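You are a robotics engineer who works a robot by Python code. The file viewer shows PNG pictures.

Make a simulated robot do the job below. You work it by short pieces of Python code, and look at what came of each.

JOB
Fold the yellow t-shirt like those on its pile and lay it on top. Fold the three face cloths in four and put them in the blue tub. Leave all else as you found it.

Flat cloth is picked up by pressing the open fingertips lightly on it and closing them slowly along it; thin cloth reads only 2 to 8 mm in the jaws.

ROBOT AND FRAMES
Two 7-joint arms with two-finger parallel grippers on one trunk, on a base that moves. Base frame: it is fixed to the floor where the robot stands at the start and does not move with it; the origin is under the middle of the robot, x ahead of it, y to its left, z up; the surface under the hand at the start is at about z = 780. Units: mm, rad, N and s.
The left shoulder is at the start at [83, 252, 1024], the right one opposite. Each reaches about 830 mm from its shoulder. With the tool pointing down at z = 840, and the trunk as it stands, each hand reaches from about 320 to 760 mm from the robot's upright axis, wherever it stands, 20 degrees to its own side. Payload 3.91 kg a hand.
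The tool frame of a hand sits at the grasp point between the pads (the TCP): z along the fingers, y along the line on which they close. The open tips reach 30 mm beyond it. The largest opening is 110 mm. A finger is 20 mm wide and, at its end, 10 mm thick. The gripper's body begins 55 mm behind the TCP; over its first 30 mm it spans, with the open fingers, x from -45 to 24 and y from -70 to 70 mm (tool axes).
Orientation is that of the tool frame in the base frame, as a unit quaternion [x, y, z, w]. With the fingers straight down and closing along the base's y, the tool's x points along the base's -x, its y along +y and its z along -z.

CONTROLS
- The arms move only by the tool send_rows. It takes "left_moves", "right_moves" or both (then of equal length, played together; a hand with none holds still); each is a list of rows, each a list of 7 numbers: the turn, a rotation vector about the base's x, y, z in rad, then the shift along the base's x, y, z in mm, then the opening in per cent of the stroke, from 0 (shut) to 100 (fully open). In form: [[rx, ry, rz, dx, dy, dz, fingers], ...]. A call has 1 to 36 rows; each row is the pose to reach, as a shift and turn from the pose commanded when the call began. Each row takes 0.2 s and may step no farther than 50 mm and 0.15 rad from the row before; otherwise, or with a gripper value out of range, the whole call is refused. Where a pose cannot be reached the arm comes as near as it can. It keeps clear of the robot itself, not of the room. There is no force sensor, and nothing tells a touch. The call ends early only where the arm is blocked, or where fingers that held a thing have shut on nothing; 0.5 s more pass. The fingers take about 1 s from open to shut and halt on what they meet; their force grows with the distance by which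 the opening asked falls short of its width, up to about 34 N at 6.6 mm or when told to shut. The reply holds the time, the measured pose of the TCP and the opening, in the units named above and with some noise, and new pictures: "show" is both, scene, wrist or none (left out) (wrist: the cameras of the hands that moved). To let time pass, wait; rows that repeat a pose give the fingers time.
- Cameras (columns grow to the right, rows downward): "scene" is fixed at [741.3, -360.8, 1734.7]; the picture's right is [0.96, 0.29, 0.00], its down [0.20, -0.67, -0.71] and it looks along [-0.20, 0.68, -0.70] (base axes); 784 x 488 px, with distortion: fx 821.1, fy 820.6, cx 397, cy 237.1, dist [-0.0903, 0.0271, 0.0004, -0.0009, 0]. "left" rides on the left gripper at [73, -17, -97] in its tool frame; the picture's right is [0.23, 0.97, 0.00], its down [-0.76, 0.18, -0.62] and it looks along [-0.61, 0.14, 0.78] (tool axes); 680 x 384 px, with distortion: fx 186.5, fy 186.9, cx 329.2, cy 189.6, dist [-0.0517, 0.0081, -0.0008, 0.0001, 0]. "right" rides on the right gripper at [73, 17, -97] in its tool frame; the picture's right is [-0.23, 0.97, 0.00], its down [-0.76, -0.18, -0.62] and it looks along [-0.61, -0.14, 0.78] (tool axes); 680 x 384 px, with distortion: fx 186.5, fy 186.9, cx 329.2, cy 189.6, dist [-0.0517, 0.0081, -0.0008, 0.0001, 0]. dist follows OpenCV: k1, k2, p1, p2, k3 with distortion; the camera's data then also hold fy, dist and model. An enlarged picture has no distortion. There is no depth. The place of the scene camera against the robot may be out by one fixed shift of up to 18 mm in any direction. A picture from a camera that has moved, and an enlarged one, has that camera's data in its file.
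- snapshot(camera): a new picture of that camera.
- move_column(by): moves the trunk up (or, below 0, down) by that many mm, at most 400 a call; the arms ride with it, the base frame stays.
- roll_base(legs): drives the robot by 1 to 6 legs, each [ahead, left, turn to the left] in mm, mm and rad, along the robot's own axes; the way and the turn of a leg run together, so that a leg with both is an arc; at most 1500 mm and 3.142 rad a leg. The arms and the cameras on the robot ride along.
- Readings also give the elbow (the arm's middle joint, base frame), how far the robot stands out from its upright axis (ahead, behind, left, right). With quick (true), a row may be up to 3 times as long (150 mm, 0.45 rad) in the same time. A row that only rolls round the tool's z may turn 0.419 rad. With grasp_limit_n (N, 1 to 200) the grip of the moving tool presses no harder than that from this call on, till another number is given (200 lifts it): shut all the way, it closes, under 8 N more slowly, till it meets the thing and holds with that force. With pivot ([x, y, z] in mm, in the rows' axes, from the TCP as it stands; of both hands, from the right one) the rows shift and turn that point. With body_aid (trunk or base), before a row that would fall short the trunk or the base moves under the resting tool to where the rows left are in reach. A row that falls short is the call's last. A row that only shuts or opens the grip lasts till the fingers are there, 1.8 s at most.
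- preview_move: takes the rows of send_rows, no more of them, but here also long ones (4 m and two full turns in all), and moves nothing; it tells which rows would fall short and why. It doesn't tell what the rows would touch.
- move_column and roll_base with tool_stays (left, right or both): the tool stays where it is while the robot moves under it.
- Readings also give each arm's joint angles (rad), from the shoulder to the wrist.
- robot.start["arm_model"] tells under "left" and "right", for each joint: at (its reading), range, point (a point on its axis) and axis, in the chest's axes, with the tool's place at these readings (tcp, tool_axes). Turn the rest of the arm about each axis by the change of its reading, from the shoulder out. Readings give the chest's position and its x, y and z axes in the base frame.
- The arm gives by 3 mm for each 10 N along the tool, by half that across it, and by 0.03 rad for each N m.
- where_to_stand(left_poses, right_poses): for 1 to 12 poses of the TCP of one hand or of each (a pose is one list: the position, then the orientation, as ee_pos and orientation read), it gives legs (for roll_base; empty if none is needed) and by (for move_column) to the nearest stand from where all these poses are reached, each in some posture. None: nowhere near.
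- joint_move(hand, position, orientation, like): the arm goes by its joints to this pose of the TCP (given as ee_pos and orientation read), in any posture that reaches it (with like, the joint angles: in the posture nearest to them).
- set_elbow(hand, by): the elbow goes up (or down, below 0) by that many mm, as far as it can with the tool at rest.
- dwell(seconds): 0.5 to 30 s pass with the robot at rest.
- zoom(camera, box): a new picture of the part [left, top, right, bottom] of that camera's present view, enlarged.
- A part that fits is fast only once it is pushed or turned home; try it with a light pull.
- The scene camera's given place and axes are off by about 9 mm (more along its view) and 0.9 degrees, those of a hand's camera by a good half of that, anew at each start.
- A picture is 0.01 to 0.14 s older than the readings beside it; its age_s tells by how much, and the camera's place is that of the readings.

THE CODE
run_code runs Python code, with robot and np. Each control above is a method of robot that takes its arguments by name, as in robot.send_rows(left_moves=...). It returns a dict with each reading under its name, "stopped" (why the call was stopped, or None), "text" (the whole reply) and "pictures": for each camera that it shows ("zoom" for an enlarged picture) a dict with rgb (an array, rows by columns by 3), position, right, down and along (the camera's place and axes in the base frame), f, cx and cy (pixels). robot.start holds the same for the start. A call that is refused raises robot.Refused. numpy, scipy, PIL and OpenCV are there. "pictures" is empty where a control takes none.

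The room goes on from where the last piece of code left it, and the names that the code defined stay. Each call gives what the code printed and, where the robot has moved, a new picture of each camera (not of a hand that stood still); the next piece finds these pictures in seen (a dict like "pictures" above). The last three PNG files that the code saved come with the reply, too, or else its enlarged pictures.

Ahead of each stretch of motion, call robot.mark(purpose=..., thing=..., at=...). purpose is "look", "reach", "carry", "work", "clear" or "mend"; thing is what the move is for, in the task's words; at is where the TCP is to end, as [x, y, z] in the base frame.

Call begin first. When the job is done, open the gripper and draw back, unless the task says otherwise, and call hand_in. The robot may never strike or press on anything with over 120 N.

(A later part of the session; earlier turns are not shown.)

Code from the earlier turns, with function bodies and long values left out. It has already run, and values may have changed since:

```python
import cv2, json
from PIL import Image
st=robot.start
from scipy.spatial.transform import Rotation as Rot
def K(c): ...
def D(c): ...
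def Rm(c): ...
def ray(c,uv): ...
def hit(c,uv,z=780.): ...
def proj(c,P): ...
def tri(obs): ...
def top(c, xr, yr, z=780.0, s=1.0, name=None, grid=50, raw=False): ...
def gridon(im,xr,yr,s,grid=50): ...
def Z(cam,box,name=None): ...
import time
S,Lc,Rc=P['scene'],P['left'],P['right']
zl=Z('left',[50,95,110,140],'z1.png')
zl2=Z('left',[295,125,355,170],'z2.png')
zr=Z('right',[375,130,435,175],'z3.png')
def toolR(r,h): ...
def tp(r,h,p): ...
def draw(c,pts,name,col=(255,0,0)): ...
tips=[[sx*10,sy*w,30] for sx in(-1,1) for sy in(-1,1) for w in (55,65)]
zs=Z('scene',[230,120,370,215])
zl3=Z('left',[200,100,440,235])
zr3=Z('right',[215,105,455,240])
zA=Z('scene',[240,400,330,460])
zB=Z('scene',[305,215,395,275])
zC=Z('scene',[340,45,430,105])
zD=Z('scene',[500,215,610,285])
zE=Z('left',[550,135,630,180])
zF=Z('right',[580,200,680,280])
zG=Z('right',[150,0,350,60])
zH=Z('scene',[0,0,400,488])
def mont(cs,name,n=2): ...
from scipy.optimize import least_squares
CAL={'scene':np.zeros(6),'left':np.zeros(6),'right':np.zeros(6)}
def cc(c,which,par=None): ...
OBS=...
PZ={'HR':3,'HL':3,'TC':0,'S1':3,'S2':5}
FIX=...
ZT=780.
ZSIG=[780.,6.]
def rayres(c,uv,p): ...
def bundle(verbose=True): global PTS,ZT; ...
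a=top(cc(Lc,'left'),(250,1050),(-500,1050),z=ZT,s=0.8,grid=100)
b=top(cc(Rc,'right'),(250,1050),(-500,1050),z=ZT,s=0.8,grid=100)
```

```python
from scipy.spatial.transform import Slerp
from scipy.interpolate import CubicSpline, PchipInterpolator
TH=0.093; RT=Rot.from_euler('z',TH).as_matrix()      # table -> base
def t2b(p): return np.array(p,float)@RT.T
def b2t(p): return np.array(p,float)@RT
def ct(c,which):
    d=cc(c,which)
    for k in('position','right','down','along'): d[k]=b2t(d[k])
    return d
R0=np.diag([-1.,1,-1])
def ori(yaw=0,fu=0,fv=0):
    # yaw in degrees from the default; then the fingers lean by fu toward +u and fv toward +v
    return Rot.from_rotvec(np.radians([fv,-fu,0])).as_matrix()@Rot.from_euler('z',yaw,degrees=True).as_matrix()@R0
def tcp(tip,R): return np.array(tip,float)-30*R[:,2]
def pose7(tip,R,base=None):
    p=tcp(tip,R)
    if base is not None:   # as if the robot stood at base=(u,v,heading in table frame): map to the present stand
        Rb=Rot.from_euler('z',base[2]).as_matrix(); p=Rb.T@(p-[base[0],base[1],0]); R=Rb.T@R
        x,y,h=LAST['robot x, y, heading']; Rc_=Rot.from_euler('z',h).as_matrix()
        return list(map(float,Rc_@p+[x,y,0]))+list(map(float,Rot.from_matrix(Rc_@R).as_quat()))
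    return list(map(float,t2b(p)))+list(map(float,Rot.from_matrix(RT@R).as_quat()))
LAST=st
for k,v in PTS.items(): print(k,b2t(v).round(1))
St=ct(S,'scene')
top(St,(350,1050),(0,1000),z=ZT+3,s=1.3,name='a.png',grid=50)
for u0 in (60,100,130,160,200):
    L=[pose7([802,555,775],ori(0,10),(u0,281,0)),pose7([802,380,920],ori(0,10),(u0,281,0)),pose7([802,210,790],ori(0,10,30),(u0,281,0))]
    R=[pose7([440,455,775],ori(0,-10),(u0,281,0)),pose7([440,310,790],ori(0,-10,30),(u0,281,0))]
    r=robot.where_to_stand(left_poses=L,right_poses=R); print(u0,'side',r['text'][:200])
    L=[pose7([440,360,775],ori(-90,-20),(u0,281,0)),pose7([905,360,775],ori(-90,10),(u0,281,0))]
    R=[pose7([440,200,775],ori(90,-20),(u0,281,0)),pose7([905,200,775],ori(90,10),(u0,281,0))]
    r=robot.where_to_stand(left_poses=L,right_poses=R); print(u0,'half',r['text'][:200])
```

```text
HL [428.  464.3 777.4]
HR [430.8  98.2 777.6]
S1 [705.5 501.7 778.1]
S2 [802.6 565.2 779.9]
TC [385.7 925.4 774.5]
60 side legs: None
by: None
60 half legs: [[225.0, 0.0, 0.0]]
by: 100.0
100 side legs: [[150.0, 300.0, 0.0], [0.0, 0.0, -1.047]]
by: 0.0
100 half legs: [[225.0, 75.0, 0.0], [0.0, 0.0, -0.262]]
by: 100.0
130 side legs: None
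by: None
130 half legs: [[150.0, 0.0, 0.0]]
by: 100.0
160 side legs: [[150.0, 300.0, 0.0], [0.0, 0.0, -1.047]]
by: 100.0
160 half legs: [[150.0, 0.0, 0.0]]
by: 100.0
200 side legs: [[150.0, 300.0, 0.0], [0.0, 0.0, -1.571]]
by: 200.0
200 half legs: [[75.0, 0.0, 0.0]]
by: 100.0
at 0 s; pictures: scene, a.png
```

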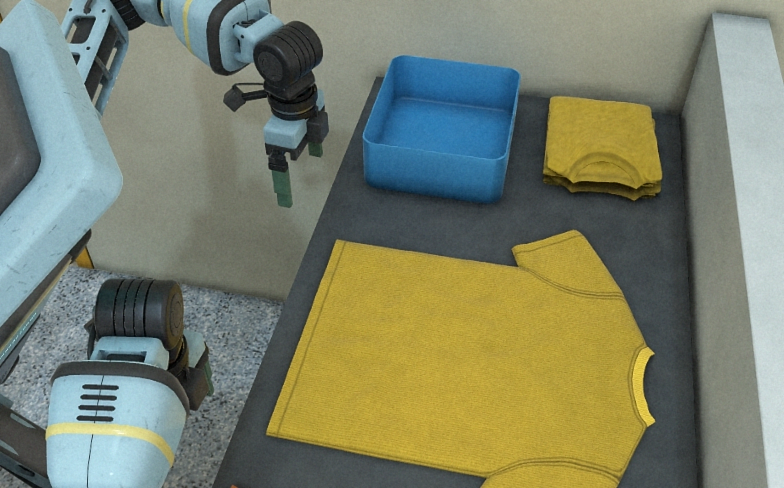

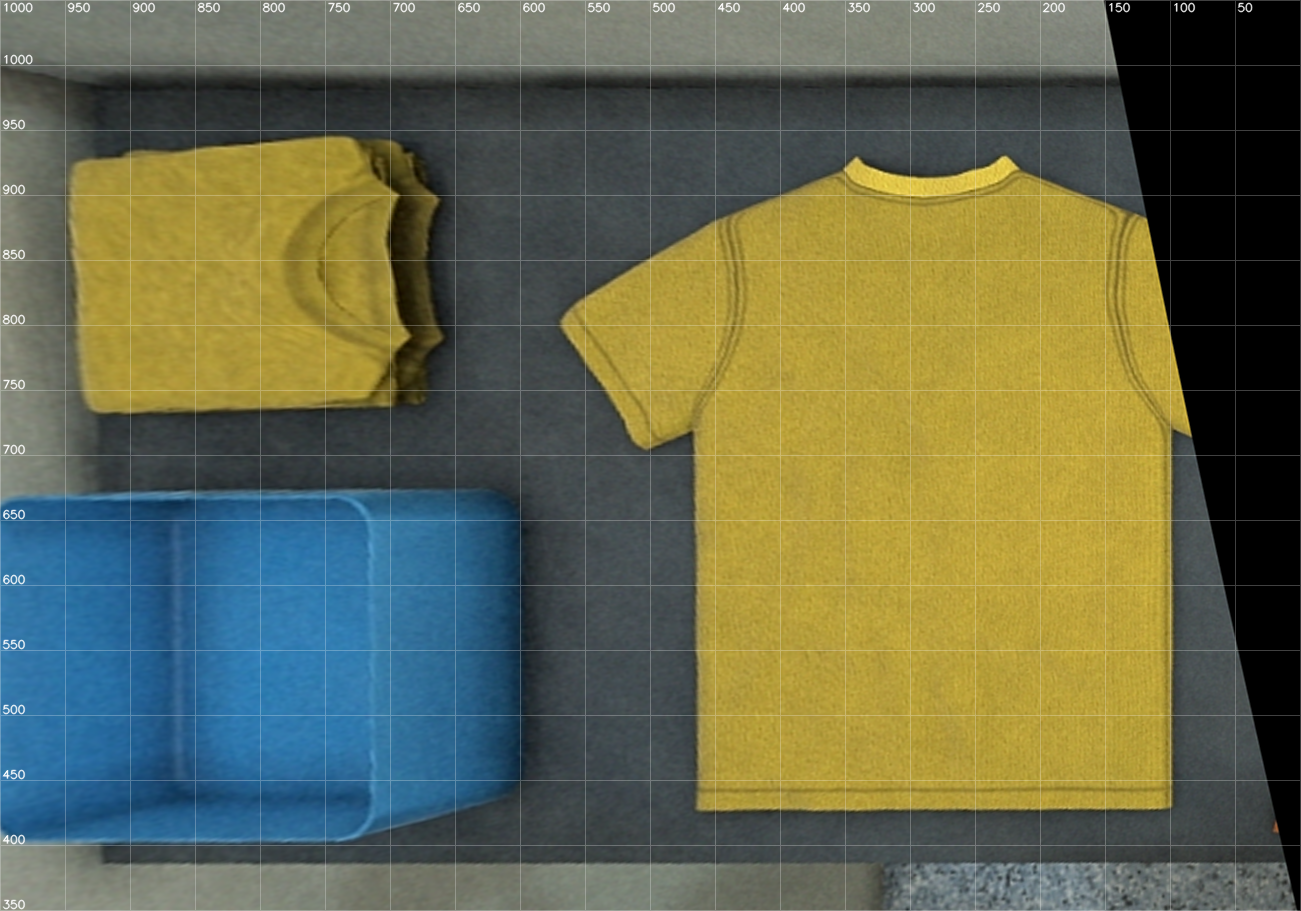

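```python
CMD={}
def sync(r,hands=('left','right'),grip=False):
    for h in hands:
        g=CMD[h][2] if (h in CMD and not grip) else min(110.,r[h+'_grip_width'])
        CMD[h]=[b2t(r[h+'_ee_pos']),RT.T@toolR(r,h),g]
sync(st,grip=True)
def tipof(h): return CMD[h][0]+30*CMD[h][1][:,2]
def mtip(r,h): return b2t(tp(r,h,[0,0,30])[0])
def row(h,tip,R,g):
    p0,Rr,_=CMD[h]
    rv=Rot.from_matrix(RT@R@Rr.T@RT.T).as_rotvec()
    return [float(x) for x in np.concatenate([rv,t2b(tcp(tip,R)-p0),[np.clip(g/1.1,0,100)]])]
def virt(tip,R,base):
    p=pose7(tip,R,base); R2=RT.T@Rot.from_quat(p[3:]).as_matrix(); return b2t(p[:3])+30*R2[:,2],R2
def pv(L=None,R=None,base=None,show=True):
    a={}
    for h,w in(('left',L),('right',R)):
        if w is None: continue
        a[h+'_moves']=[row(h,*(virt(t,o,base) if base is not None else (t,o)),50) for t,o,*_ in w]
    try: r=robot.preview_move(**a)
    except robot.Refused as e: print('refused',e); return None
    if show: print(r['text'][:700])
    return r
r=pv(L=[([802,555,775],ori(0,10))],base=(130,281,0)); print(r.keys())
r=pv(L=[([802,555,850],ori(0,10)),([802,555,775],ori(0,10)),([802,380,920],ori(0,10)),([802,210,790],ori(0,10,30))],
     R=[([440,455,850],ori(0,-10)),([440,455,775],ori(0,-10)),([440,380,840],ori(0,-10,10)),([440,310,790],ori(0,-10,30))],base=(130,281,0))
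```

```text
every row is in reach
dict_keys(['stopped', 'text', 'every row is in reach', 'pictures'])
left hand would fall short: row 4 (row 4: the arm would meet the robot's body; short by 107.0 mm and 0.244 rad; no clear posture reaches the last pose from here; it does with the base 71.0 mm ahead and -71.0 to the left and the trunk moved by -150.0; with body_aid the robot looks for a place from which the rows are in reach)
right hand would fall short: row 1, 2 (row 1: the arm would meet the robot's body; short by 14.0 mm and 0.017 rad; another posture of the arm reaches the last pose; with body_aid the robot looks for a place from which the rows are in reach)
at 0 s; pictures: scene
```

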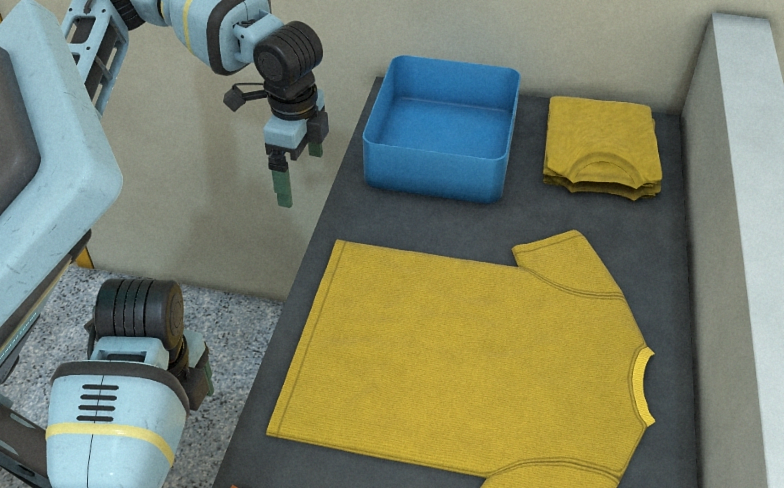

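```python
import re
def ok(L=None,R=None,base=None):
    r=pv(L,R,base,show=False)
    if r is None: return 'refused'
    t=r['text']
    if t.startswith('every row'): return 'ok'
    return ' | '.join(x[:1]+':'+re.sub(r'.*would fall short: ','',x)[:110] for x in t.split('\n') if 'fall short' in x)
t0=time.time()
for u0 in (80,110,140,170):
  for fu in (0,-12,-25):
    print(u0,fu,ok(R=[([445,400,850],ori(0,fu)),([445,455,850],ori(0,fu)),([445,455,775],ori(0,fu)),([445,380,840],ori(0,fu,10)),([445,310,790],ori(0,fu,25))],base=(u0,281,0)))
for u0 in (110,140,170,200):
  for fu,fv in ((20,0),(30,0),(30,15),(40,25)):
    print(u0,fu,fv,ok(L=[([802,555,850],ori(0,12)),([802,555,775],ori(0,12)),([802,380,920],ori(0,25)),([802,210,790],ori(0,fu,fv))],base=(u0,281,0)))
print(time.time()-t0)
```

```text
80 0 r:row 2, 3 (row 2: the arm would meet the robot's body; short by 14.0 mm and 0.0 rad; another posture of the arm
80 -12 r:row 2 (row 2: the arm would meet the robot's body; short by 9.0 mm and 0.0 rad; another posture of the arm rea
80 -25 r:row 2, 3 (row 2: the arm would meet the robot's body; short by 10.0 mm and 0.0 rad; another posture of the arm
110 0 r:row 2, 3 (row 2: the arm would meet the robot's body; short by 17.0 mm and 0.0 rad; another posture of the arm
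110 -12 r:row 2 (row 2: the arm would meet the robot's body; short by 9.0 mm and 0.0 rad; another posture of the arm rea
110 -25 r:row 2 (row 2: the arm would meet the robot's body; short by 6.0 mm and 0.0 rad; another posture of the arm rea
140 0 r:row 2, 3 (row 2: the arm would meet the robot's body; short by 28.0 mm and 0.0 rad; another posture of the arm
140 -12 r:row 2, 3 (row 2: the arm would meet the robot's body; short by 13.0 mm and 0.0 rad; another posture of the arm
140 -25 r:row 2 (row 2: the arm would meet the robot's body; short by 5.0 mm and 0.0 rad; another posture of the arm rea
170 0 r:row 1, 2, 3 (row 1: the arm would meet the robot's body; short by 8.0 mm and 0.0 rad; another posture of the a
170 -12 r:row 2, 3 (row 2: the arm would meet the robot's body; short by 18.0 mm and 0.0 rad; another posture of the arm
170 -25 r:row 2 (row 2: the arm would meet the robot's body; short by 6.0 mm and 0.0 rad; another posture of the arm rea
110 20 0 l:row 4 (row 4: the arm would meet the other arm; short by 21.0 mm and 0.017 rad; the last pose is in reach with
110 30 0 ok
110 30 15 l:row 4 (row 4: the arm would meet the other arm; short by 44.0 mm and 0.052 rad; no clear posture reaches the l
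110 40 25 l:row 4 (row 4: the arm would meet the other arm; short by 57.0 mm and 0.122 rad; no clear posture reaches the l
140 20 0 ok
140 30 0 ok
140 30 15 l:row 4 (row 4: the arm would meet the other arm; short by 22.0 mm and 0.035 rad; the last pose is in reach with
140 40 25 l:row 4 (row 4: the arm would meet the other arm; short by 40.0 mm and 0.087 rad; no clear posture reaches the l
170 20 0 ok
170 30 0 ok
170 30 15 l:row 4 (row 4: the arm would meet the other arm; short by 10.0 mm and 0.017 rad; the last pose is in reach with
170 40 25 l:row 4 (row 4: the arm would meet the other arm; short by 30.0 mm and 0.07 rad; no clear posture reaches the la
200 20 0 ok
200 30 0 ok
200 30 15 ok
200 40 25 l:row 4 (row 4: the arm would meet the other arm; short by 64.0 mm and 0.14 rad; no clear posture reaches the la
4.965495824813843
at 0 s; pictures: scene
```

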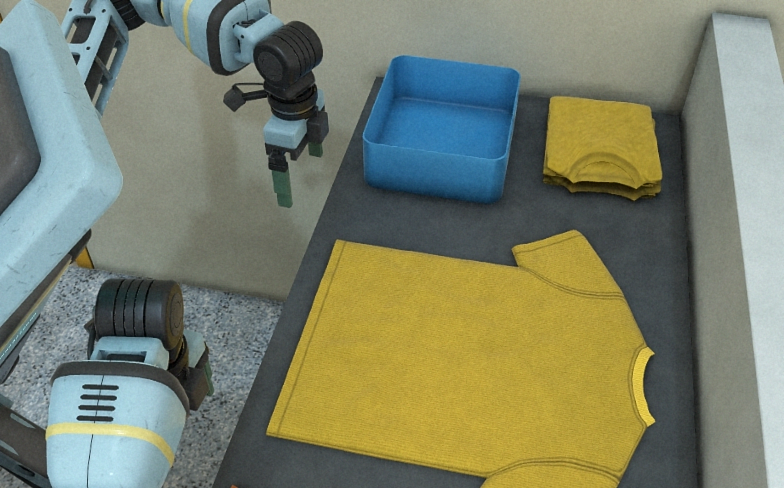

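```python
VC=283.
def sidefold(sg,n=8,fuN=-12,fvN=45,fuF=25,fvF=15,z0=775):
    # sg=+1: left side; returns far-hand and near-hand lists of (tip,R)
    far=[([802,VC+sg*270,z0+60],ori(0,10)),([802,VC+sg*270,z0],ori(0,10))]
    near=[([447,VC+sg*172,z0+60],ori(0,fuN)),([447,VC+sg*172,z0],ori(0,fuN))]
    for i in range(1,n+1):
        s=i/n; c=(1-np.cos(np.pi*s))/2; h=np.sin(np.pi*s)
        far.append(([802,VC+sg*(252-298*c),z0+18*c+115*h],ori(0,10+(fuF-10)*s,sg*fvF*s)))
        near.append(([447,VC+sg*(156-107*c),z0+14*c+42*h],ori(0,fuN,sg*fvN*s)))
    return far,near
for sg in (-1,1):
  for u0,dv,hd in ((110,25,0),(140,25,0),(170,25,0),(140,40,-0.12),(170,40,-0.12)):
    for fvN,fvF in ((35,10),(50,20)):
        f,n_=sidefold(sg,fvN=fvN,fvF=fvF)
        b=(u0,VC+sg*dv,sg*hd)
        print(sg,b,fvN,fvF,ok(L=f,R=n_,base=b) if sg>0 else ok(L=n_,R=f,base=b))
```

```text
-1 (110, 258.0, 0) 35 10 r:row 9, 10 (row 9: the arm would meet the robot's body; short by 9.0 mm and 0.0 rad; no clear posture reaches t
-1 (110, 258.0, 0) 50 20 r:row 8, 9, 10 (row 8: the arm would meet the robot's body; short by 9.0 mm and 0.017 rad; no clear posture reac
-1 (140, 258.0, 0) 35 10 ok
-1 (140, 258.0, 0) 50 20 r:row 9, 10 (row 9: the arm would meet the robot's body; short by 23.0 mm and 0.017 rad; no clear posture reache
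-1 (170, 258.0, 0) 35 10 ok
-1 (170, 258.0, 0) 50 20 r:row 10 (row 10: the arm would meet the robot's body; short by 35.0 mm and 0.035 rad; no clear posture reaches 
-1 (140, 243.0, 0.12) 35 10 l:row 1, 2 (row 1: the arm would meet the robot's body; short by 12.0 mm and 0.0 rad; the last pose is in reach 
-1 (140, 243.0, 0.12) 50 20 l:row 1, 2 (row 1: the arm would meet the robot's body; short by 12.0 mm and 0.0 rad; the last pose is in reach 
-1 (170, 243.0, 0.12) 35 10 l:row 1, 2, 3, 4, 5, 6, 7, 8, 9, 10 (row 1: joint 4 at its end (1 is at the shoulder); short by 454.0 mm and 0.1
-1 (170, 243.0, 0.12) 50 20 l:row 1, 2, 3, 4, 5, 6, 7, 8, 9 (row 1: joint 4 at its end (1 is at the shoulder); short by 454.0 mm and 0.157 r
1 (110, 308.0, 0) 35 10 l:row 9, 10 (row 9: the arm would meet the robot's body; short by 11.0 mm and 0.0 rad; no clear posture reaches 
1 (110, 308.0, 0) 50 20 l:row 8, 9, 10 (row 8: the arm would meet the robot's body; short by 9.0 mm and 0.017 rad; no clear posture reac
1 (140, 308.0, 0) 35 10 ok
1 (140, 308.0, 0) 50 20 l:row 9, 10 (row 9: the arm would meet the robot's body; short by 25.0 mm and 0.035 rad; no clear posture reache
1 (170, 308.0, 0) 35 10 ok
1 (170, 308.0, 0) 50 20 l:row 10 (row 10: the arm would meet the robot's body; short by 23.0 mm and 0.035 rad; no clear posture reaches 
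1 (140, 323.0, -0.12) 35 10 r:row 1, 2 (row 1: the arm would meet the robot's body; short by 15.0 mm and 0.035 rad; another posture of the a
1 (140, 323.0, -0.12) 50 20 r:row 1, 2 (row 1: the arm would meet the robot's body; short by 15.0 mm and 0.035 rad; another posture of the a
1 (170, 323.0, -0.12) 35 10 r:row 1, 2 (row 1: the arm would meet the robot's body; short by 22.0 mm and 0.035 rad; another posture of the a
1 (170, 323.0, -0.12) 50 20 r:row 1, 2 (row 1: the arm would meet the robot's body; short by 22.0 mm and 0.035 rad; another posture of the a
at 0 s; pictures: scene
```

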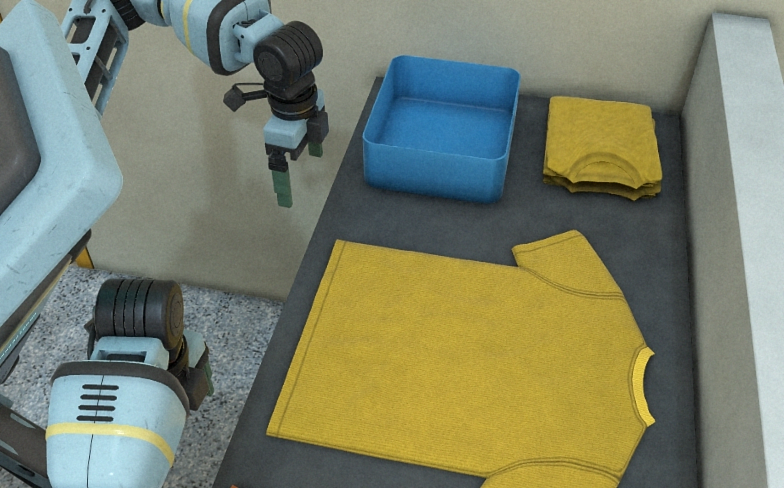

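```python
Sc=cc(S,'scene')
im=cv2.resize(S['rgb'],None,fx=2,fy=2,interpolation=cv2.INTER_CUBIC)
for z,col in ((775,(255,0,0)),(650,(0,255,0)),(500,(0,0,255)),(300,(255,0,255))):
    for x in (0,50,100,150,200,250):
        pts=proj(Sc,[[x,y,z] for y in (-100,0,100,200)])*2
        if abs(pts).max()<5000:
            cv2.polylines(im,[pts.astype(np.int32)],False,col,1); cv2.putText(im,str(x),tuple(pts[-1].astype(int)),0,0.45,col,1)
Image.fromarray(im[:,:800]).save('a.png')
zP=Z('scene',[520,80,690,220]); zT=Z('scene',[345,45,545,215]); zQ=Z('right',[630,230,680,280])
mont([zP,zT,zQ],'b.png')
```

```text
at 0 s; pictures: a.png, b.png
```

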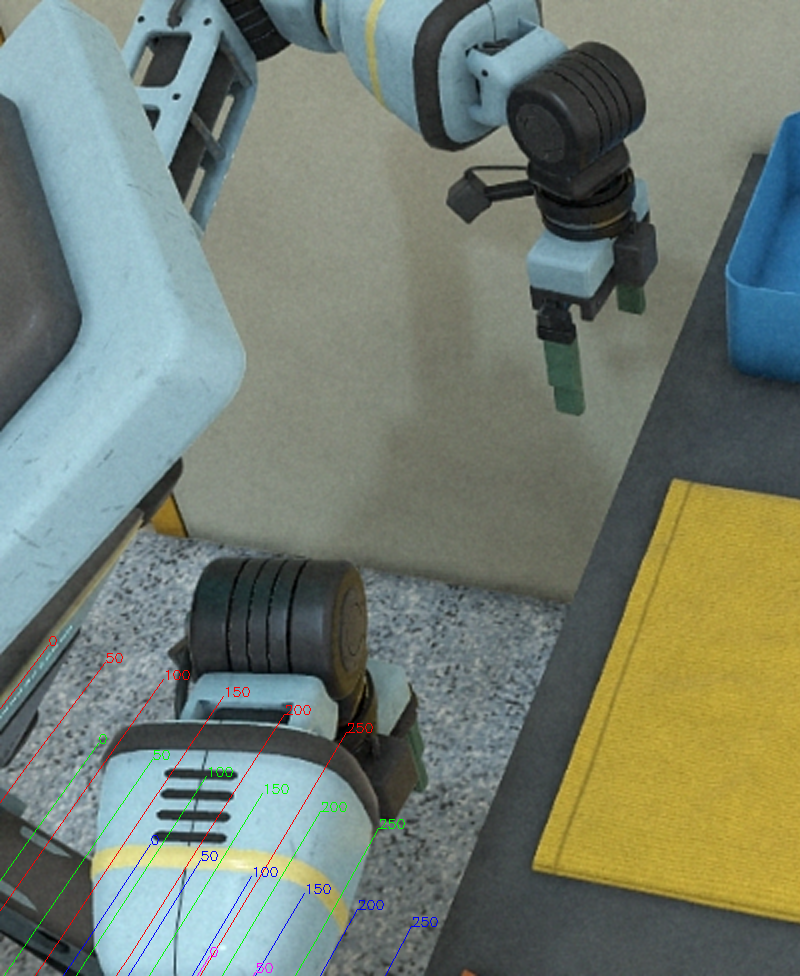

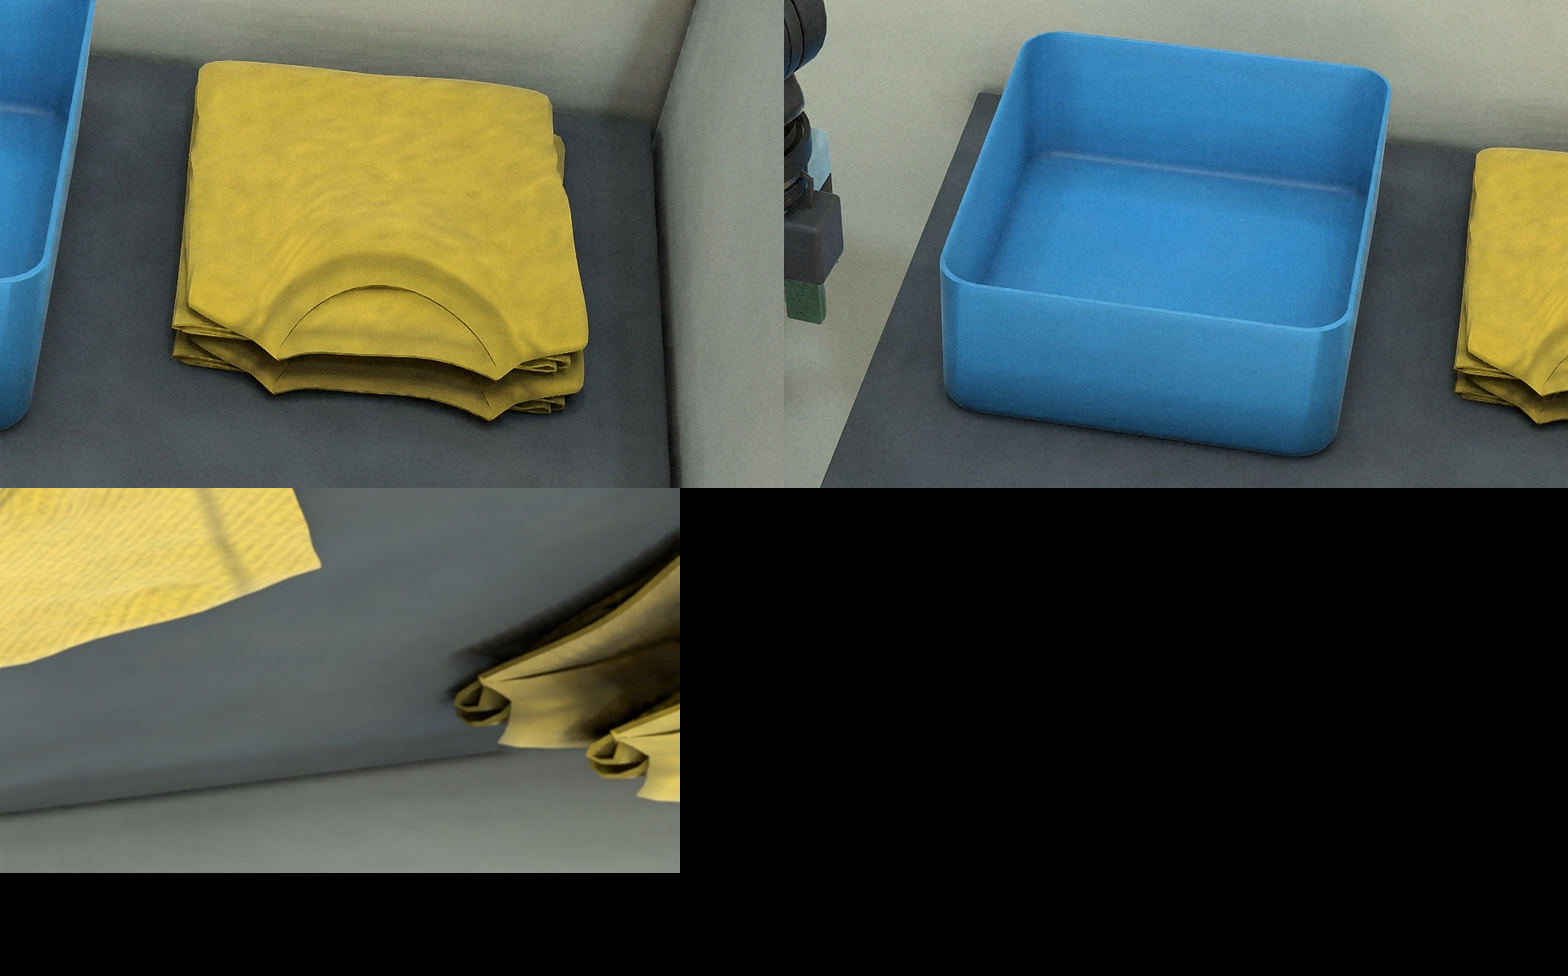

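```python
LOG=[]
def cur(h): return (tipof(h),CMD[h][1],CMD[h][2])
def dense(h,wps,smooth=True,N=400):
    w=[cur(h)]+[(np.array(x[0],float),x[1],x[2]) for x in wps]
    k=np.arange(len(w),dtype=float); t=np.linspace(0,k[-1],N)
    Pp=np.array([x[0] for x in w])
    pos=(PchipInterpolator(k,Pp)(t) if (smooth and len(w)>2) else np.stack([np.interp(t,k,Pp[:,i]) for i in range(3)],1))
    Rs=Slerp(k,Rot.from_matrix([x[1] for x in w]))(t); g=np.interp(t,k,[x[2] for x in w])
    return pos,Rs,g
def plan(L=None,R=None,step=40,rstep=0.13,gstep=25,ease=True,smooth=True,nmin=1):
    d={h:dense(h,w,smooth) for h,w in(('left',L),('right',R)) if w is not None}
    cost=0
    for h,(pos,Rs,g) in d.items():
        T=pos-30*Rs.as_matrix()[:,:,2]
        c=np.maximum.reduce([np.linalg.norm(np.diff(T,axis=0),axis=1)/step,(Rs[1:]*Rs[:-1].inv()).magnitude()/rstep,abs(np.diff(g))/gstep])
        cost=np.maximum(cost,c)
    s=np.concatenate([[0],np.cumsum(cost+1e-9)]); tot=s[-1]
    n=max(nmin,int(np.ceil(tot+(1.0 if ease and tot>1.5 else 0))))
    wgt=np.ones(n)
    if ease and n>2: wgt[0]=wgt[-1]=0.5
    sk=np.cumsum(wgt)/wgt.sum()*tot; idx=np.interp(sk,s,np.arange(len(s)))
    out={}
    for h,(pos,Rs,g) in d.items():
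        ii=np.arange(len(g)); Ri=Slerp(ii,Rs)(np.clip(idx,0,ii[-1])).as_matrix()
        out[h]=[(np.array([np.interp(i,ii,pos[:,a]) for a in range(3)]),Ri[j],float(np.interp(i,ii,g))) for j,i in enumerate(idx)]
    return out
def report(r,hands=('left','right')):
    for h in hands:
        m=mtip(r,h); e=m-tipof(h); da=np.degrees(Rot.from_matrix(RT.T@toolR(r,h)@CMD[h][1].T).as_rotvec())
        print(h,'tip',m.round(1),'err',e.round(1),'rot',da.round(1),'grip',r[h+'_grip_width'],'elbow',b2t(r[h+'_elbow']).round(0),'q',np.round(r[h+'_joint angles'],2))
    if r.get('stopped'): print('STOPPED',r['stopped'])
def send(pl,check=True,show=None,quiet=False,**kw):
    global LAST
    n=len(next(iter(pl.values())))
    for a in range(0,n,36):
        args={h+'_moves':[row(h,*x) for x in w[a:a+36]] for h,w in pl.items()}
        if check:
            p=robot.preview_move(**args)
            if not p['text'].startswith('every row'): print('NOT SENT:',p['text']); raise RuntimeError('preview')
        if show: args['show']=show
        r=robot.send_rows(**args,**kw); LAST=r
        for h,w in pl.items():
            t,o,g=w[a:a+36][-1]; CMD[h]=[tcp(t,o),o,g]
        if r.get('stopped'):
            report(r,pl.keys()); print(r['text']); sync(r,pl.keys()); raise RuntimeError('stopped')
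    if not quiet: report(r,pl.keys())
    return r
def go(L=None,R=None,check=True,show=None,quiet=False,kw={},**k): return send(plan(L,R,**k),check,show,quiet,**kw)
def test(L=None,R=None,**k):
    pl=plan(L,R,**k); n=len(next(iter(pl.values())))
    p=robot.preview_move(**{h+'_moves':[row(h,*x) for x in w[:36]] for h,w in pl.items()}); print(n,'rows:',p['text'][:600]); return pl
def mark(purpose,thing,tip): robot.mark(purpose=purpose,thing=thing,at=[float(x) for x in t2b(np.array(tip,float)+[0,0,30])])
def basepose(r=None):
    x,y,h=(r or LAST)['robot x, y, heading']; p=b2t([x,y,0]); return np.array([p[0],p[1],h-TH])
def roll(u,v,hd=0.,**kw):
    global LAST
    b=basepose(); d=Rot.from_euler('z',-b[2]).apply([u-b[0],v-b[1],0]); a=hd-b[2]
    if abs(a)>1e-3:   # the leg is an arc: undo the turn's bend
        M=np.array([[np.sin(a),-(1-np.cos(a))],[1-np.cos(a),np.sin(a)]])/a; d[:2]=np.linalg.solve(M,d[:2])
    r=robot.roll_base(legs=[[float(d[0]),float(d[1]),float(a)]],**kw); LAST=r
    # the commanded poses ride along
    b2=basepose(r); Rz=Rot.from_euler('z',b2[2]-b[2]).as_matrix()
    stay=kw.get('tool_stays')
    for h in('left','right'):
        if stay in (h,'both'): continue
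        CMD[h][0]=Rz@(CMD[h][0]-[b[0],b[1],0])+[b2[0],b2[1],0]; CMD[h][1]=Rz@CMD[h][1]
    print('base',b2.round(3),r['stopped'],r['stands out']); report(r); return r
B1=(150,308,0.)
mark('reach','yellow t-shirt, left sleeve and hem corner',[802,553,880])
r=go(L=[(*virt([795,550,880],ori(0,10),B1),54)],R=[(*virt([447,450,865],ori(0,-12),B1),50)])
print(r['stands out'])
```

```text
left tip [664.4 177.7 879.9] err [-0.2 -0.3 -0.1] rot [-0.1  0.   0.4] grip 54.0 elbow [ 392.  379. 1130.] q [-0.55  2.55  1.1   1.4   1.84 -1.29  0.73]
right tip [308.2 111.9 865. ] err [-0.4  0.   0. ] rot [-0.3 -0.  -0. ] grip 50.2 elbow [ 387. -193. 1025.] q [ 2.16 -0.2  -1.39  1.67 -1.36  1.69 -1.23]
[670.0, 320.0, 490.0, 320.0]
at 3 s; pictures: scene, right, left
```

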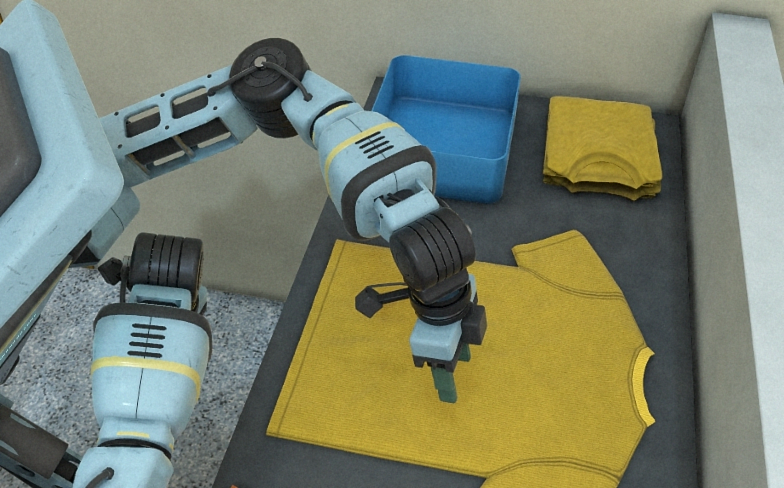

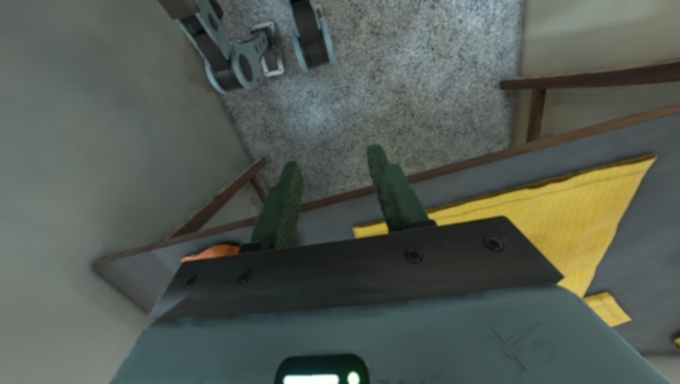

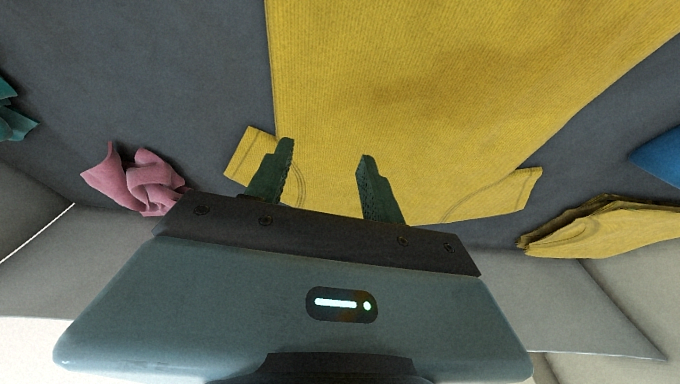

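```python
r1=LAST; P1=dict(seen)
y1=Z('left',[210,110,300,200]); y2=Z('left',[490,150,570,220]); y3=Z('scene',[400,330,500,420]); y4=Z('right',[620,130,680,180]); y5=Z('left',[60,120,220,230]); y6=Z('right',[330,205,390,250])
mont([y1,y2,y3,y4],'a.png'); mont([y5,y6],'b.png')
top(ct(P1['left'],'left'),(450,1050),(-450,900),z=ZT+3,s=1.0,name='c.png')
print(proj(cc(y3,'scene'),tp(r1,'left',[[sx*10,sy*27,30] for sx in(-1,1) for sy in(-1,1)])))
for sg in (1,):
    f,n_=sidefold(sg,fvN=35,fvF=10); print(ok(L=f,R=n_,base=B1))
```

```text
[[445.07637297 330.12550252]
 [501.41336888 143.92242749]
 [359.85550613 316.78392932]
 [418.82521    132.20893581]]
l:row 4, 5, 6, 7, 8, 9, 10 (row 4: joint 2 at its end (1 is at the shoulder); short by 41.0 mm and 0.035 rad; th
at 3 s; pictures: scene, a.png, b.png, c.png
```

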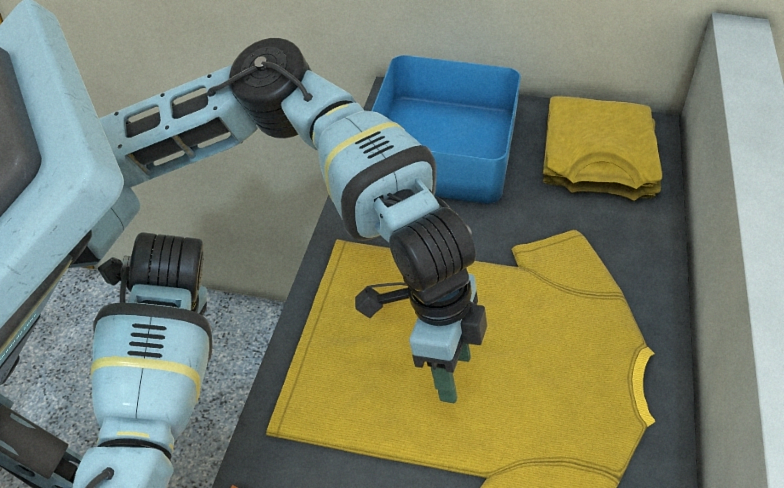

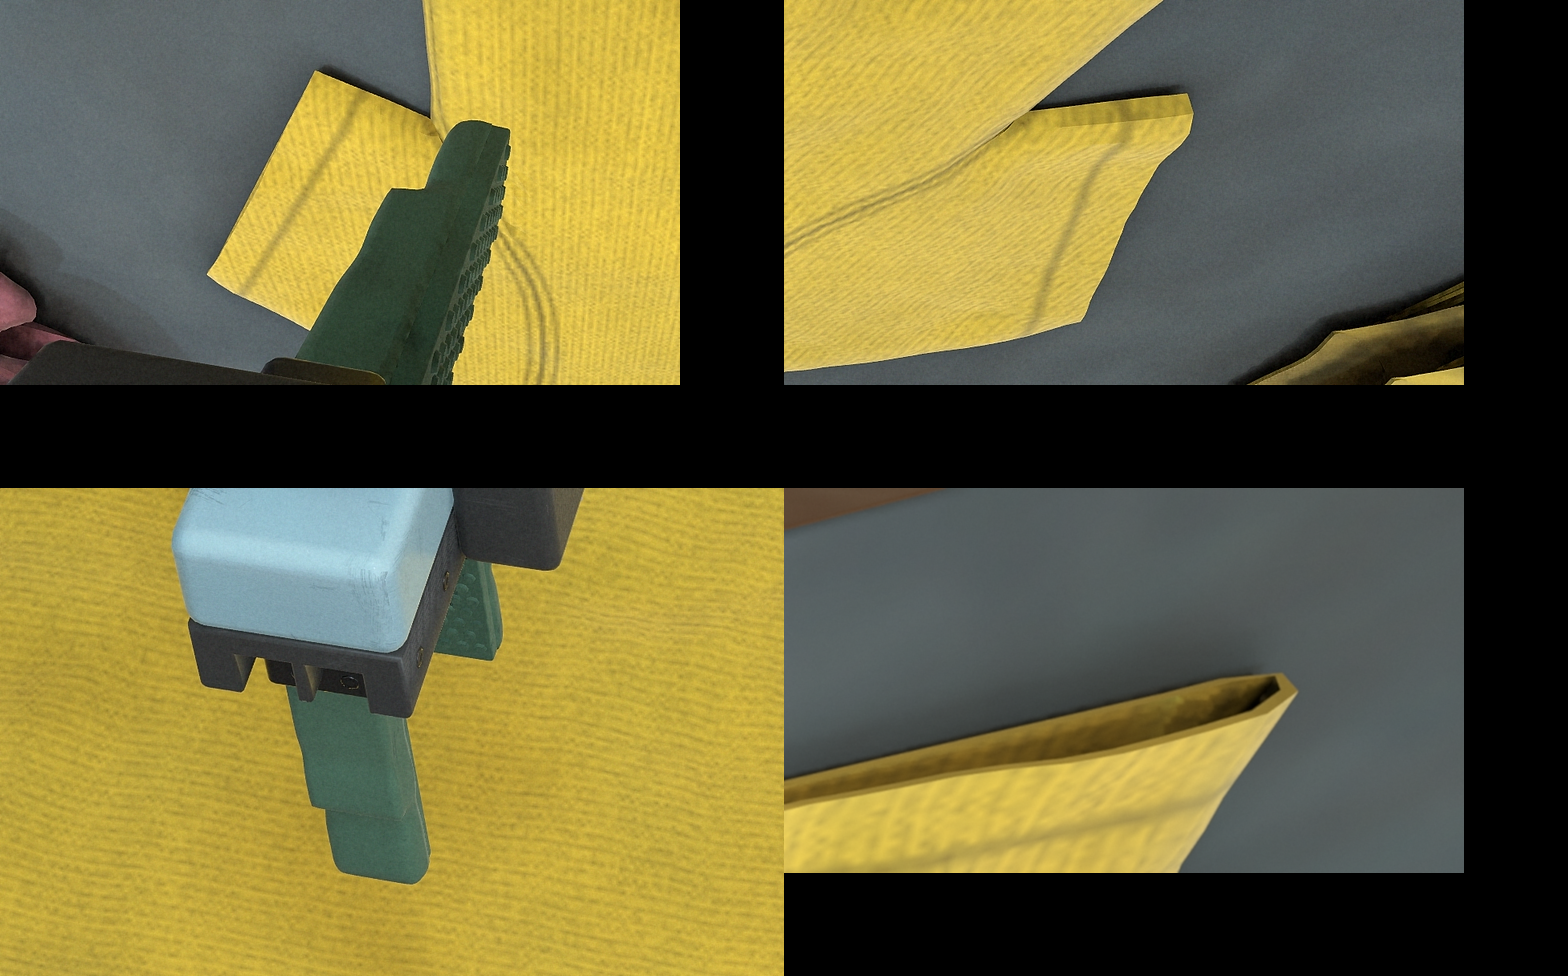

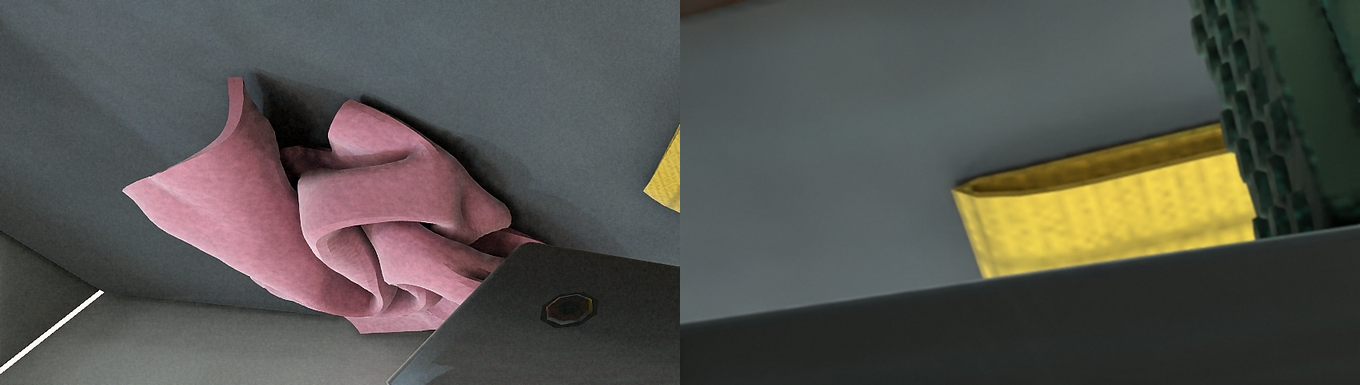

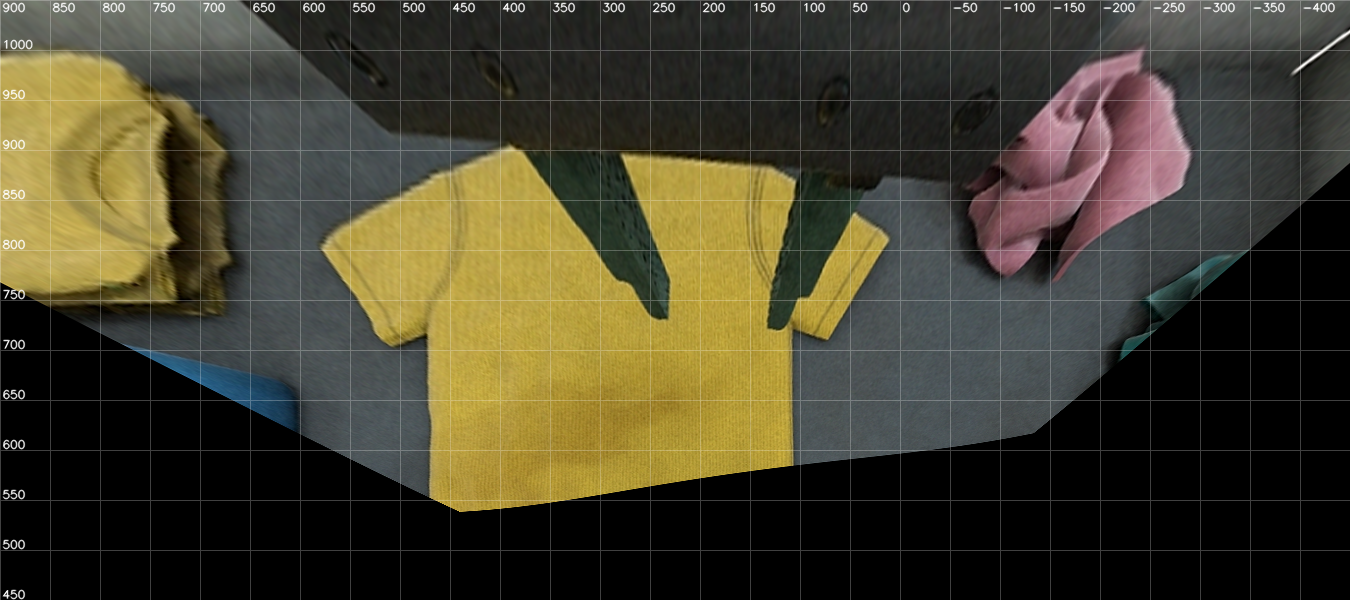

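```python
OBS+=[('S1','left',y2,(1187-784,93),2),('S2','left',y2,(1083-784,321),4),('HL','right',y4,(1297-784,690-488),3),('HR','right',y6,(952-680,189),2)]
FIX+=[('scene',y3,(495,660-488),tp(r1,'left',[-10,27,30])[0],3.),('scene',y3,(430,858-488),tp(r1,'left',[-10,-27,30])[0],3.)]
bundle(False)
for k,v in PTS.items(): print(k,b2t(v).round(1))
print('right sleeve',hit(ct(y1,'left'),(207,274),ZT+4),hit(ct(y1,'left'),(316,71),ZT+3))
AM=st['arm_model']
def fk(h,q,r=None):
    r=r or LAST; m=AM[h]; T=np.eye(4); pts=[]
    for i in range(7):
        p=np.array(m['point'][i]); a=np.array(m['axis'][i]); a=a/np.linalg.norm(a)
        pts.append(T[:3,:3]@p+T[:3,3])
        Rj=Rot.from_rotvec(a*(q[i]-m['at'][i])).as_matrix(); Tj=np.eye(4); Tj[:3,:3]=Rj; Tj[:3,3]=p-Rj@p; T=T@Tj
    pts.append(T[:3,:3]@np.array(m['tcp'])+T[:3,3]); Rt=T[:3,:3]@np.array(m['tool_axes']).T
    C=np.array(r['chest axes']).T; pts=np.array(pts)@C.T+np.array(r['chest position'])
    return b2t(pts),RT.T@C@Rt
def ik(h,tip,R,q0,w=0.02,r=None):
    lo,hi=np.array(AM[h]['range']).T; q0=np.clip(q0,lo+0.02,hi-0.02); T=tcp(tip,R)
    def f(q):
        p,Rr=fk(h,q,r); return np.concatenate([(p[-1]-T)/10,Rot.from_matrix(Rr@R.T).as_rotvec()*20,w*(q-q0)])
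    s=least_squares(f,q0,bounds=(lo,hi)); return s.x,np.linalg.norm(s.fun[:6])*10
for h in('left','right'):
    p,Rr=fk(h,LAST[h+'_joint angles']); print(h,p[3].round(),p[-1].round(1),CMD[h][0].round(1))
qa=np.array(LAST['left_joint angles'])
for q0 in ([2.4,0.5,-1.8,1.4,1.84,-1.29,0.73],[2.1,0.6,-1.4,1.4,1.6,-1.5,0.6],[2.1,0.6,-1.4,1.4,-1.5,1.5,-2.4],[1.8,0.6,-1.0,1.4,1.4,-1.5,0.5]):
    q,e=ik('left',tipof('left'),CMD['left'][1],np.array(q0)); print(q.round(2),round(e,1),fk('left',q)[0][3].round())
    print([fk('left',qa+(q-qa)*s)[0][-1].round().tolist() for s in (0.2,0.4,0.6,0.8)])
print(LAST['chest position'],LAST['chest axes'])
```

```text
scene [-1.17 -0.28 -1.2 ] [ 6.9 -6.2 21.8]
left [-0.49 -0.12 -0.27] [ 1.7  3.  -2.4]
right [ 0.35  0.31 -0.62] [-2.5 -2.   7.9]
ZT 776.8303121043795 cost 21.51680636939387
{'HL': [383.4, 501.8, 780.0], 'HR': [420.9, 139.9, 779.5], 'S1': [653.9, 567.9, 779.9], 'S2': [743.4, 641.2, 781.9], 'TC': [297.1, 951.7, 776.7]}
HL [428.3 464.1 780. ]
HR [432.1 100.2 779.5]
S1 [703.8 504.7 779.9]
S2 [799.8 569.4 781.9]
TC [384.2 920.  776.7]
right sleeve [809.37819805  13.50669788 780.8303121 ] [710.74925885  74.21490469 779.8303121 ]
left [ 392.  380. 1130.] [658.9 178.3 909.2] [659.4 178.5 909.5]
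right [ 387. -193. 1024.] [314.2 111.6 894. ] [314.9 111.2 894.3]
[ 2.5   0.62 -1.88  1.4   1.73 -1.38  0.74] 0.0 [ 396.  387. 1107.]
[[616.0, 494.0, 1011.0], [514.0, 625.0, 920.0], [547.0, 516.0, 791.0], [626.0, 305.0, 803.0]]
[ 2.23  0.64 -1.45  1.4   1.47 -1.61  0.75] 0.0 [ 405.  390. 1045.]
[[621.0, 483.0, 1014.0], [515.0, 629.0, 943.0], [530.0, 557.0, 812.0], [618.0, 358.0, 804.0]]
[ 2.24  0.64 -1.46  1.4  -1.66  1.6  -2.39] 0.0 [ 405.  391. 1047.]
[[732.0, 500.0, 1117.0], [658.0, 647.0, 1136.0], [672.0, 516.0, 998.0], [665.0, 255.0, 898.0]]
[ 2.03  0.59 -1.1   1.4   1.25 -1.8   0.71] 0.0 [411. 377. 995.]
[[623.0, 479.0, 1014.0], [514.0, 632.0, 952.0], [518.0, 579.0, 820.0], [609.0, 387.0, 799.0]]
[66.6, 0.1, 1035.1] [[0.8247, 0.0, -0.5655], [-0.0001, 1.0, -0.0001], [0.5655, 0.0001, 0.8247]]
at 3 s; pictures: none, as the robot has not moved
```

```python
res=[]
for u in (480,540,600):
  for v in (400,460,520):
    for fv in (0,20):
      for q0 in ([2.1,1.1,-1.3,1.8,1.6,-1.5,0.5],[1.7,1.1,-0.9,1.8,1.6,-1.5,0.5]):
        tip=np.array([u,v,960.]); q,e=ik('left',tip,ori(0,5,fv),np.array(q0))
        if e>1: continue
        path=[fk('left',qa+(q-qa)*s) for s in np.linspace(0,1,21)]
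        T=np.array([p[0][-1] for p in path]); tipz=min(p[0][-1][2]+30*p[1][2,2] for p in path)
        d=(T[-1]-T[0])/np.linalg.norm(T[-1]-T[0]); t_=np.clip((T-T[0])@d,0,np.linalg.norm(T[-1]-T[0]))
        dev=np.linalg.norm(T-T[0]-np.outer(t_,d),axis=1).max()
        res.append((round(dev),u,v,fv,round(tipz),round(T[:,1].max()),q.round(2).tolist()))
for x in sorted(res)[:14]: print(x)
```

```text
(125, 480, 460, 0, 880, 574, [1.93, 1.41, -0.81, 1.81, 1.62, -2.01, 0.47])
(127, 480, 520, 0, 880, 607, [1.89, 1.47, -0.78, 1.66, 1.56, -2.0, 0.27])
(133, 480, 520, 0, 880, 627, [2.25, 1.49, -1.18, 1.66, 1.6, -1.95, 0.27])
(145, 480, 460, 0, 880, 593, [2.26, 1.44, -1.19, 1.81, 1.66, -1.95, 0.47])
(151, 480, 520, 20, 880, 641, [2.62, 1.45, -1.63, 1.86, 1.36, -2.01, 0.38])
(151, 480, 520, 20, 880, 641, [2.62, 1.45, -1.63, 1.86, 1.36, -2.01, 0.38])
(157, 480, 400, 0, 880, 553, [2.02, 1.33, -0.9, 1.92, 1.66, -2.01, 0.68])
(160, 540, 520, 0, 880, 652, [2.07, 1.29, -0.94, 1.43, 1.44, -2.01, 0.19])
(170, 540, 520, 0, 880, 660, [2.3, 1.32, -1.25, 1.43, 1.52, -1.93, 0.2])
(172, 480, 400, 0, 880, 567, [2.28, 1.37, -1.21, 1.92, 1.7, -1.94, 0.67])
(175, 480, 460, 20, 880, 614, [2.72, 1.36, -1.74, 1.96, 1.46, -2.01, 0.58])
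(175, 480, 460, 20, 880, 614, [2.72, 1.36, -1.74, 1.96, 1.46, -2.01, 0.58])
(177, 540, 460, 0, 880, 618, [2.07, 1.25, -0.96, 1.58, 1.5, -2.01, 0.39])
(177, 540, 520, 20, 880, 656, [2.31, 1.29, -1.31, 1.63, 1.25, -2.01, 0.3])
at 3 s; pictures: none, as the robot has not moved
```

```python
tipv=np.array([490,420,925.]); Rv=ori(0,5,0)
q,e=ik('left',tipv,Rv,np.array([2.3,1.3,-1.35,1.9,1.7,-1.8,0.6])); print(q.round(2),e)
path=[fk('left',qa+(q-qa)*s) for s in np.linspace(0,1,11)]
print([(p[0][-1]+30*p[1][:,2]).round().tolist() for p in path]); print([p[0][3].round().tolist() for p in path])
```

```text
[ 2.31  1.41 -1.35  1.9   1.66 -1.83  0.58] 1.6744963118698954e-05
[[664.0, 178.0, 880.0], [662.0, 300.0, 953.0], [627.0, 412.0, 1010.0], [571.0, 502.0, 1036.0], [513.0, 562.0, 1030.0], [469.0, 589.0, 999.0], [447.0, 585.0, 958.0], [447.0, 556.0, 924.0], [460.0, 512.0, 906.0], [477.0, 463.0, 907.0], [490.0, 420.0, 925.0]]
[[392.0, 380.0, 1130.0], [341.0, 420.0, 1183.0], [279.0, 459.0, 1212.0], [217.0, 494.0, 1214.0], [164.0, 525.0, 1194.0], [128.0, 549.0, 1157.0], [113.0, 565.0, 1113.0], [120.0, 574.0, 1071.0], [144.0, 575.0, 1042.0], [179.0, 569.0, 1031.0], [215.0, 559.0, 1041.0]]
at 3 s; pictures: none, as the robot has not moved
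```

```python
mark('mend','left arm posture for the yellow t-shirt',tipv)
p7=pose7(tipv,Rv)
try:
    r=robot.joint_move(hand='left',position=p7[:3],orientation=p7[3:],like=[float(x) for x in q]); LAST=r
    CMD['left']=[tcp(tipv,Rv),Rv,CMD['left'][2]]; report(r)
    test(L=[(*virt([795,550,880],ori(0,10),B1),54)])
except robot.Refused as e: print('refused',e)
```

```text
left tip [489.9 419.9 924.7] err [-0.1 -0.1 -0.3] rot [-0.1 -0.  -0.2] grip 54.0 elbow [ 217.  558. 1037.] q [ 2.19  1.41 -1.22  1.9   1.65 -1.84  0.58]
right tip [308.7 111.6 865. ] err [ 0.1 -0.2  0. ] rot [-0.3 -0.  -0. ] grip 50.2 elbow [ 387. -194. 1027.] q [ 2.16 -0.2  -1.4   1.67 -1.36  1.68 -1.24]
9 rows: every row is in reach
at 10 s; pictures: scene, left
```

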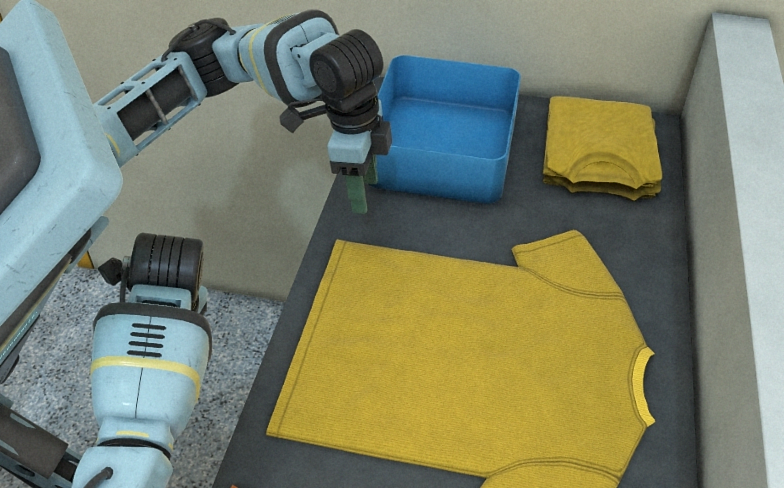

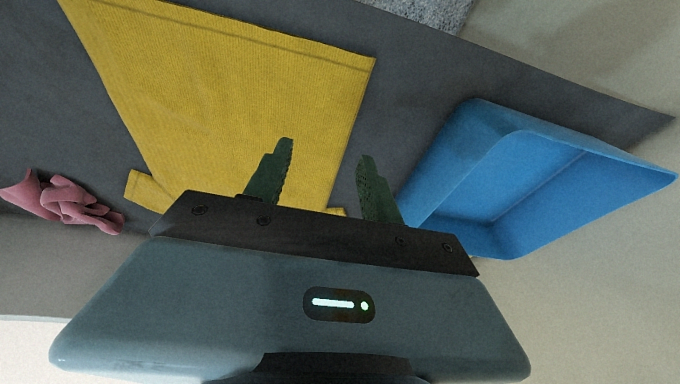

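```python
r2=LAST; P2=dict(seen)
w1=Z('left',[345,35,405,80]); w2=Z('left',[630,95,680,140]); w3=Z('left',[105,155,165,210]); w4=Z('left',[0,150,140,250])
mont([w1,w2,w3,w4],'a.png')
mark('reach','yellow t-shirt, left sleeve and hem corner',[795,550,880])
r=go(L=[(*virt([795,550,880],ori(0,10),B1),54)])
print(r['stands out'])
for sg in (1,):
    f,n_=sidefold(sg,fvN=35,fvF=10); print(ok(L=f,R=n_,base=B1))
```

```text
left tip [664.7 177.7 879.6] err [ 0.1 -0.3 -0.4] rot [ 0.3 -0.  -0.2] grip 54.0 elbow [ 407.  388. 1032.] q [ 2.18  0.63 -1.36  1.4   1.42 -1.66  0.74]
[680.0, 320.0, 500.0, 320.0]
ok
at 12 s; pictures: scene, left, a.png
```

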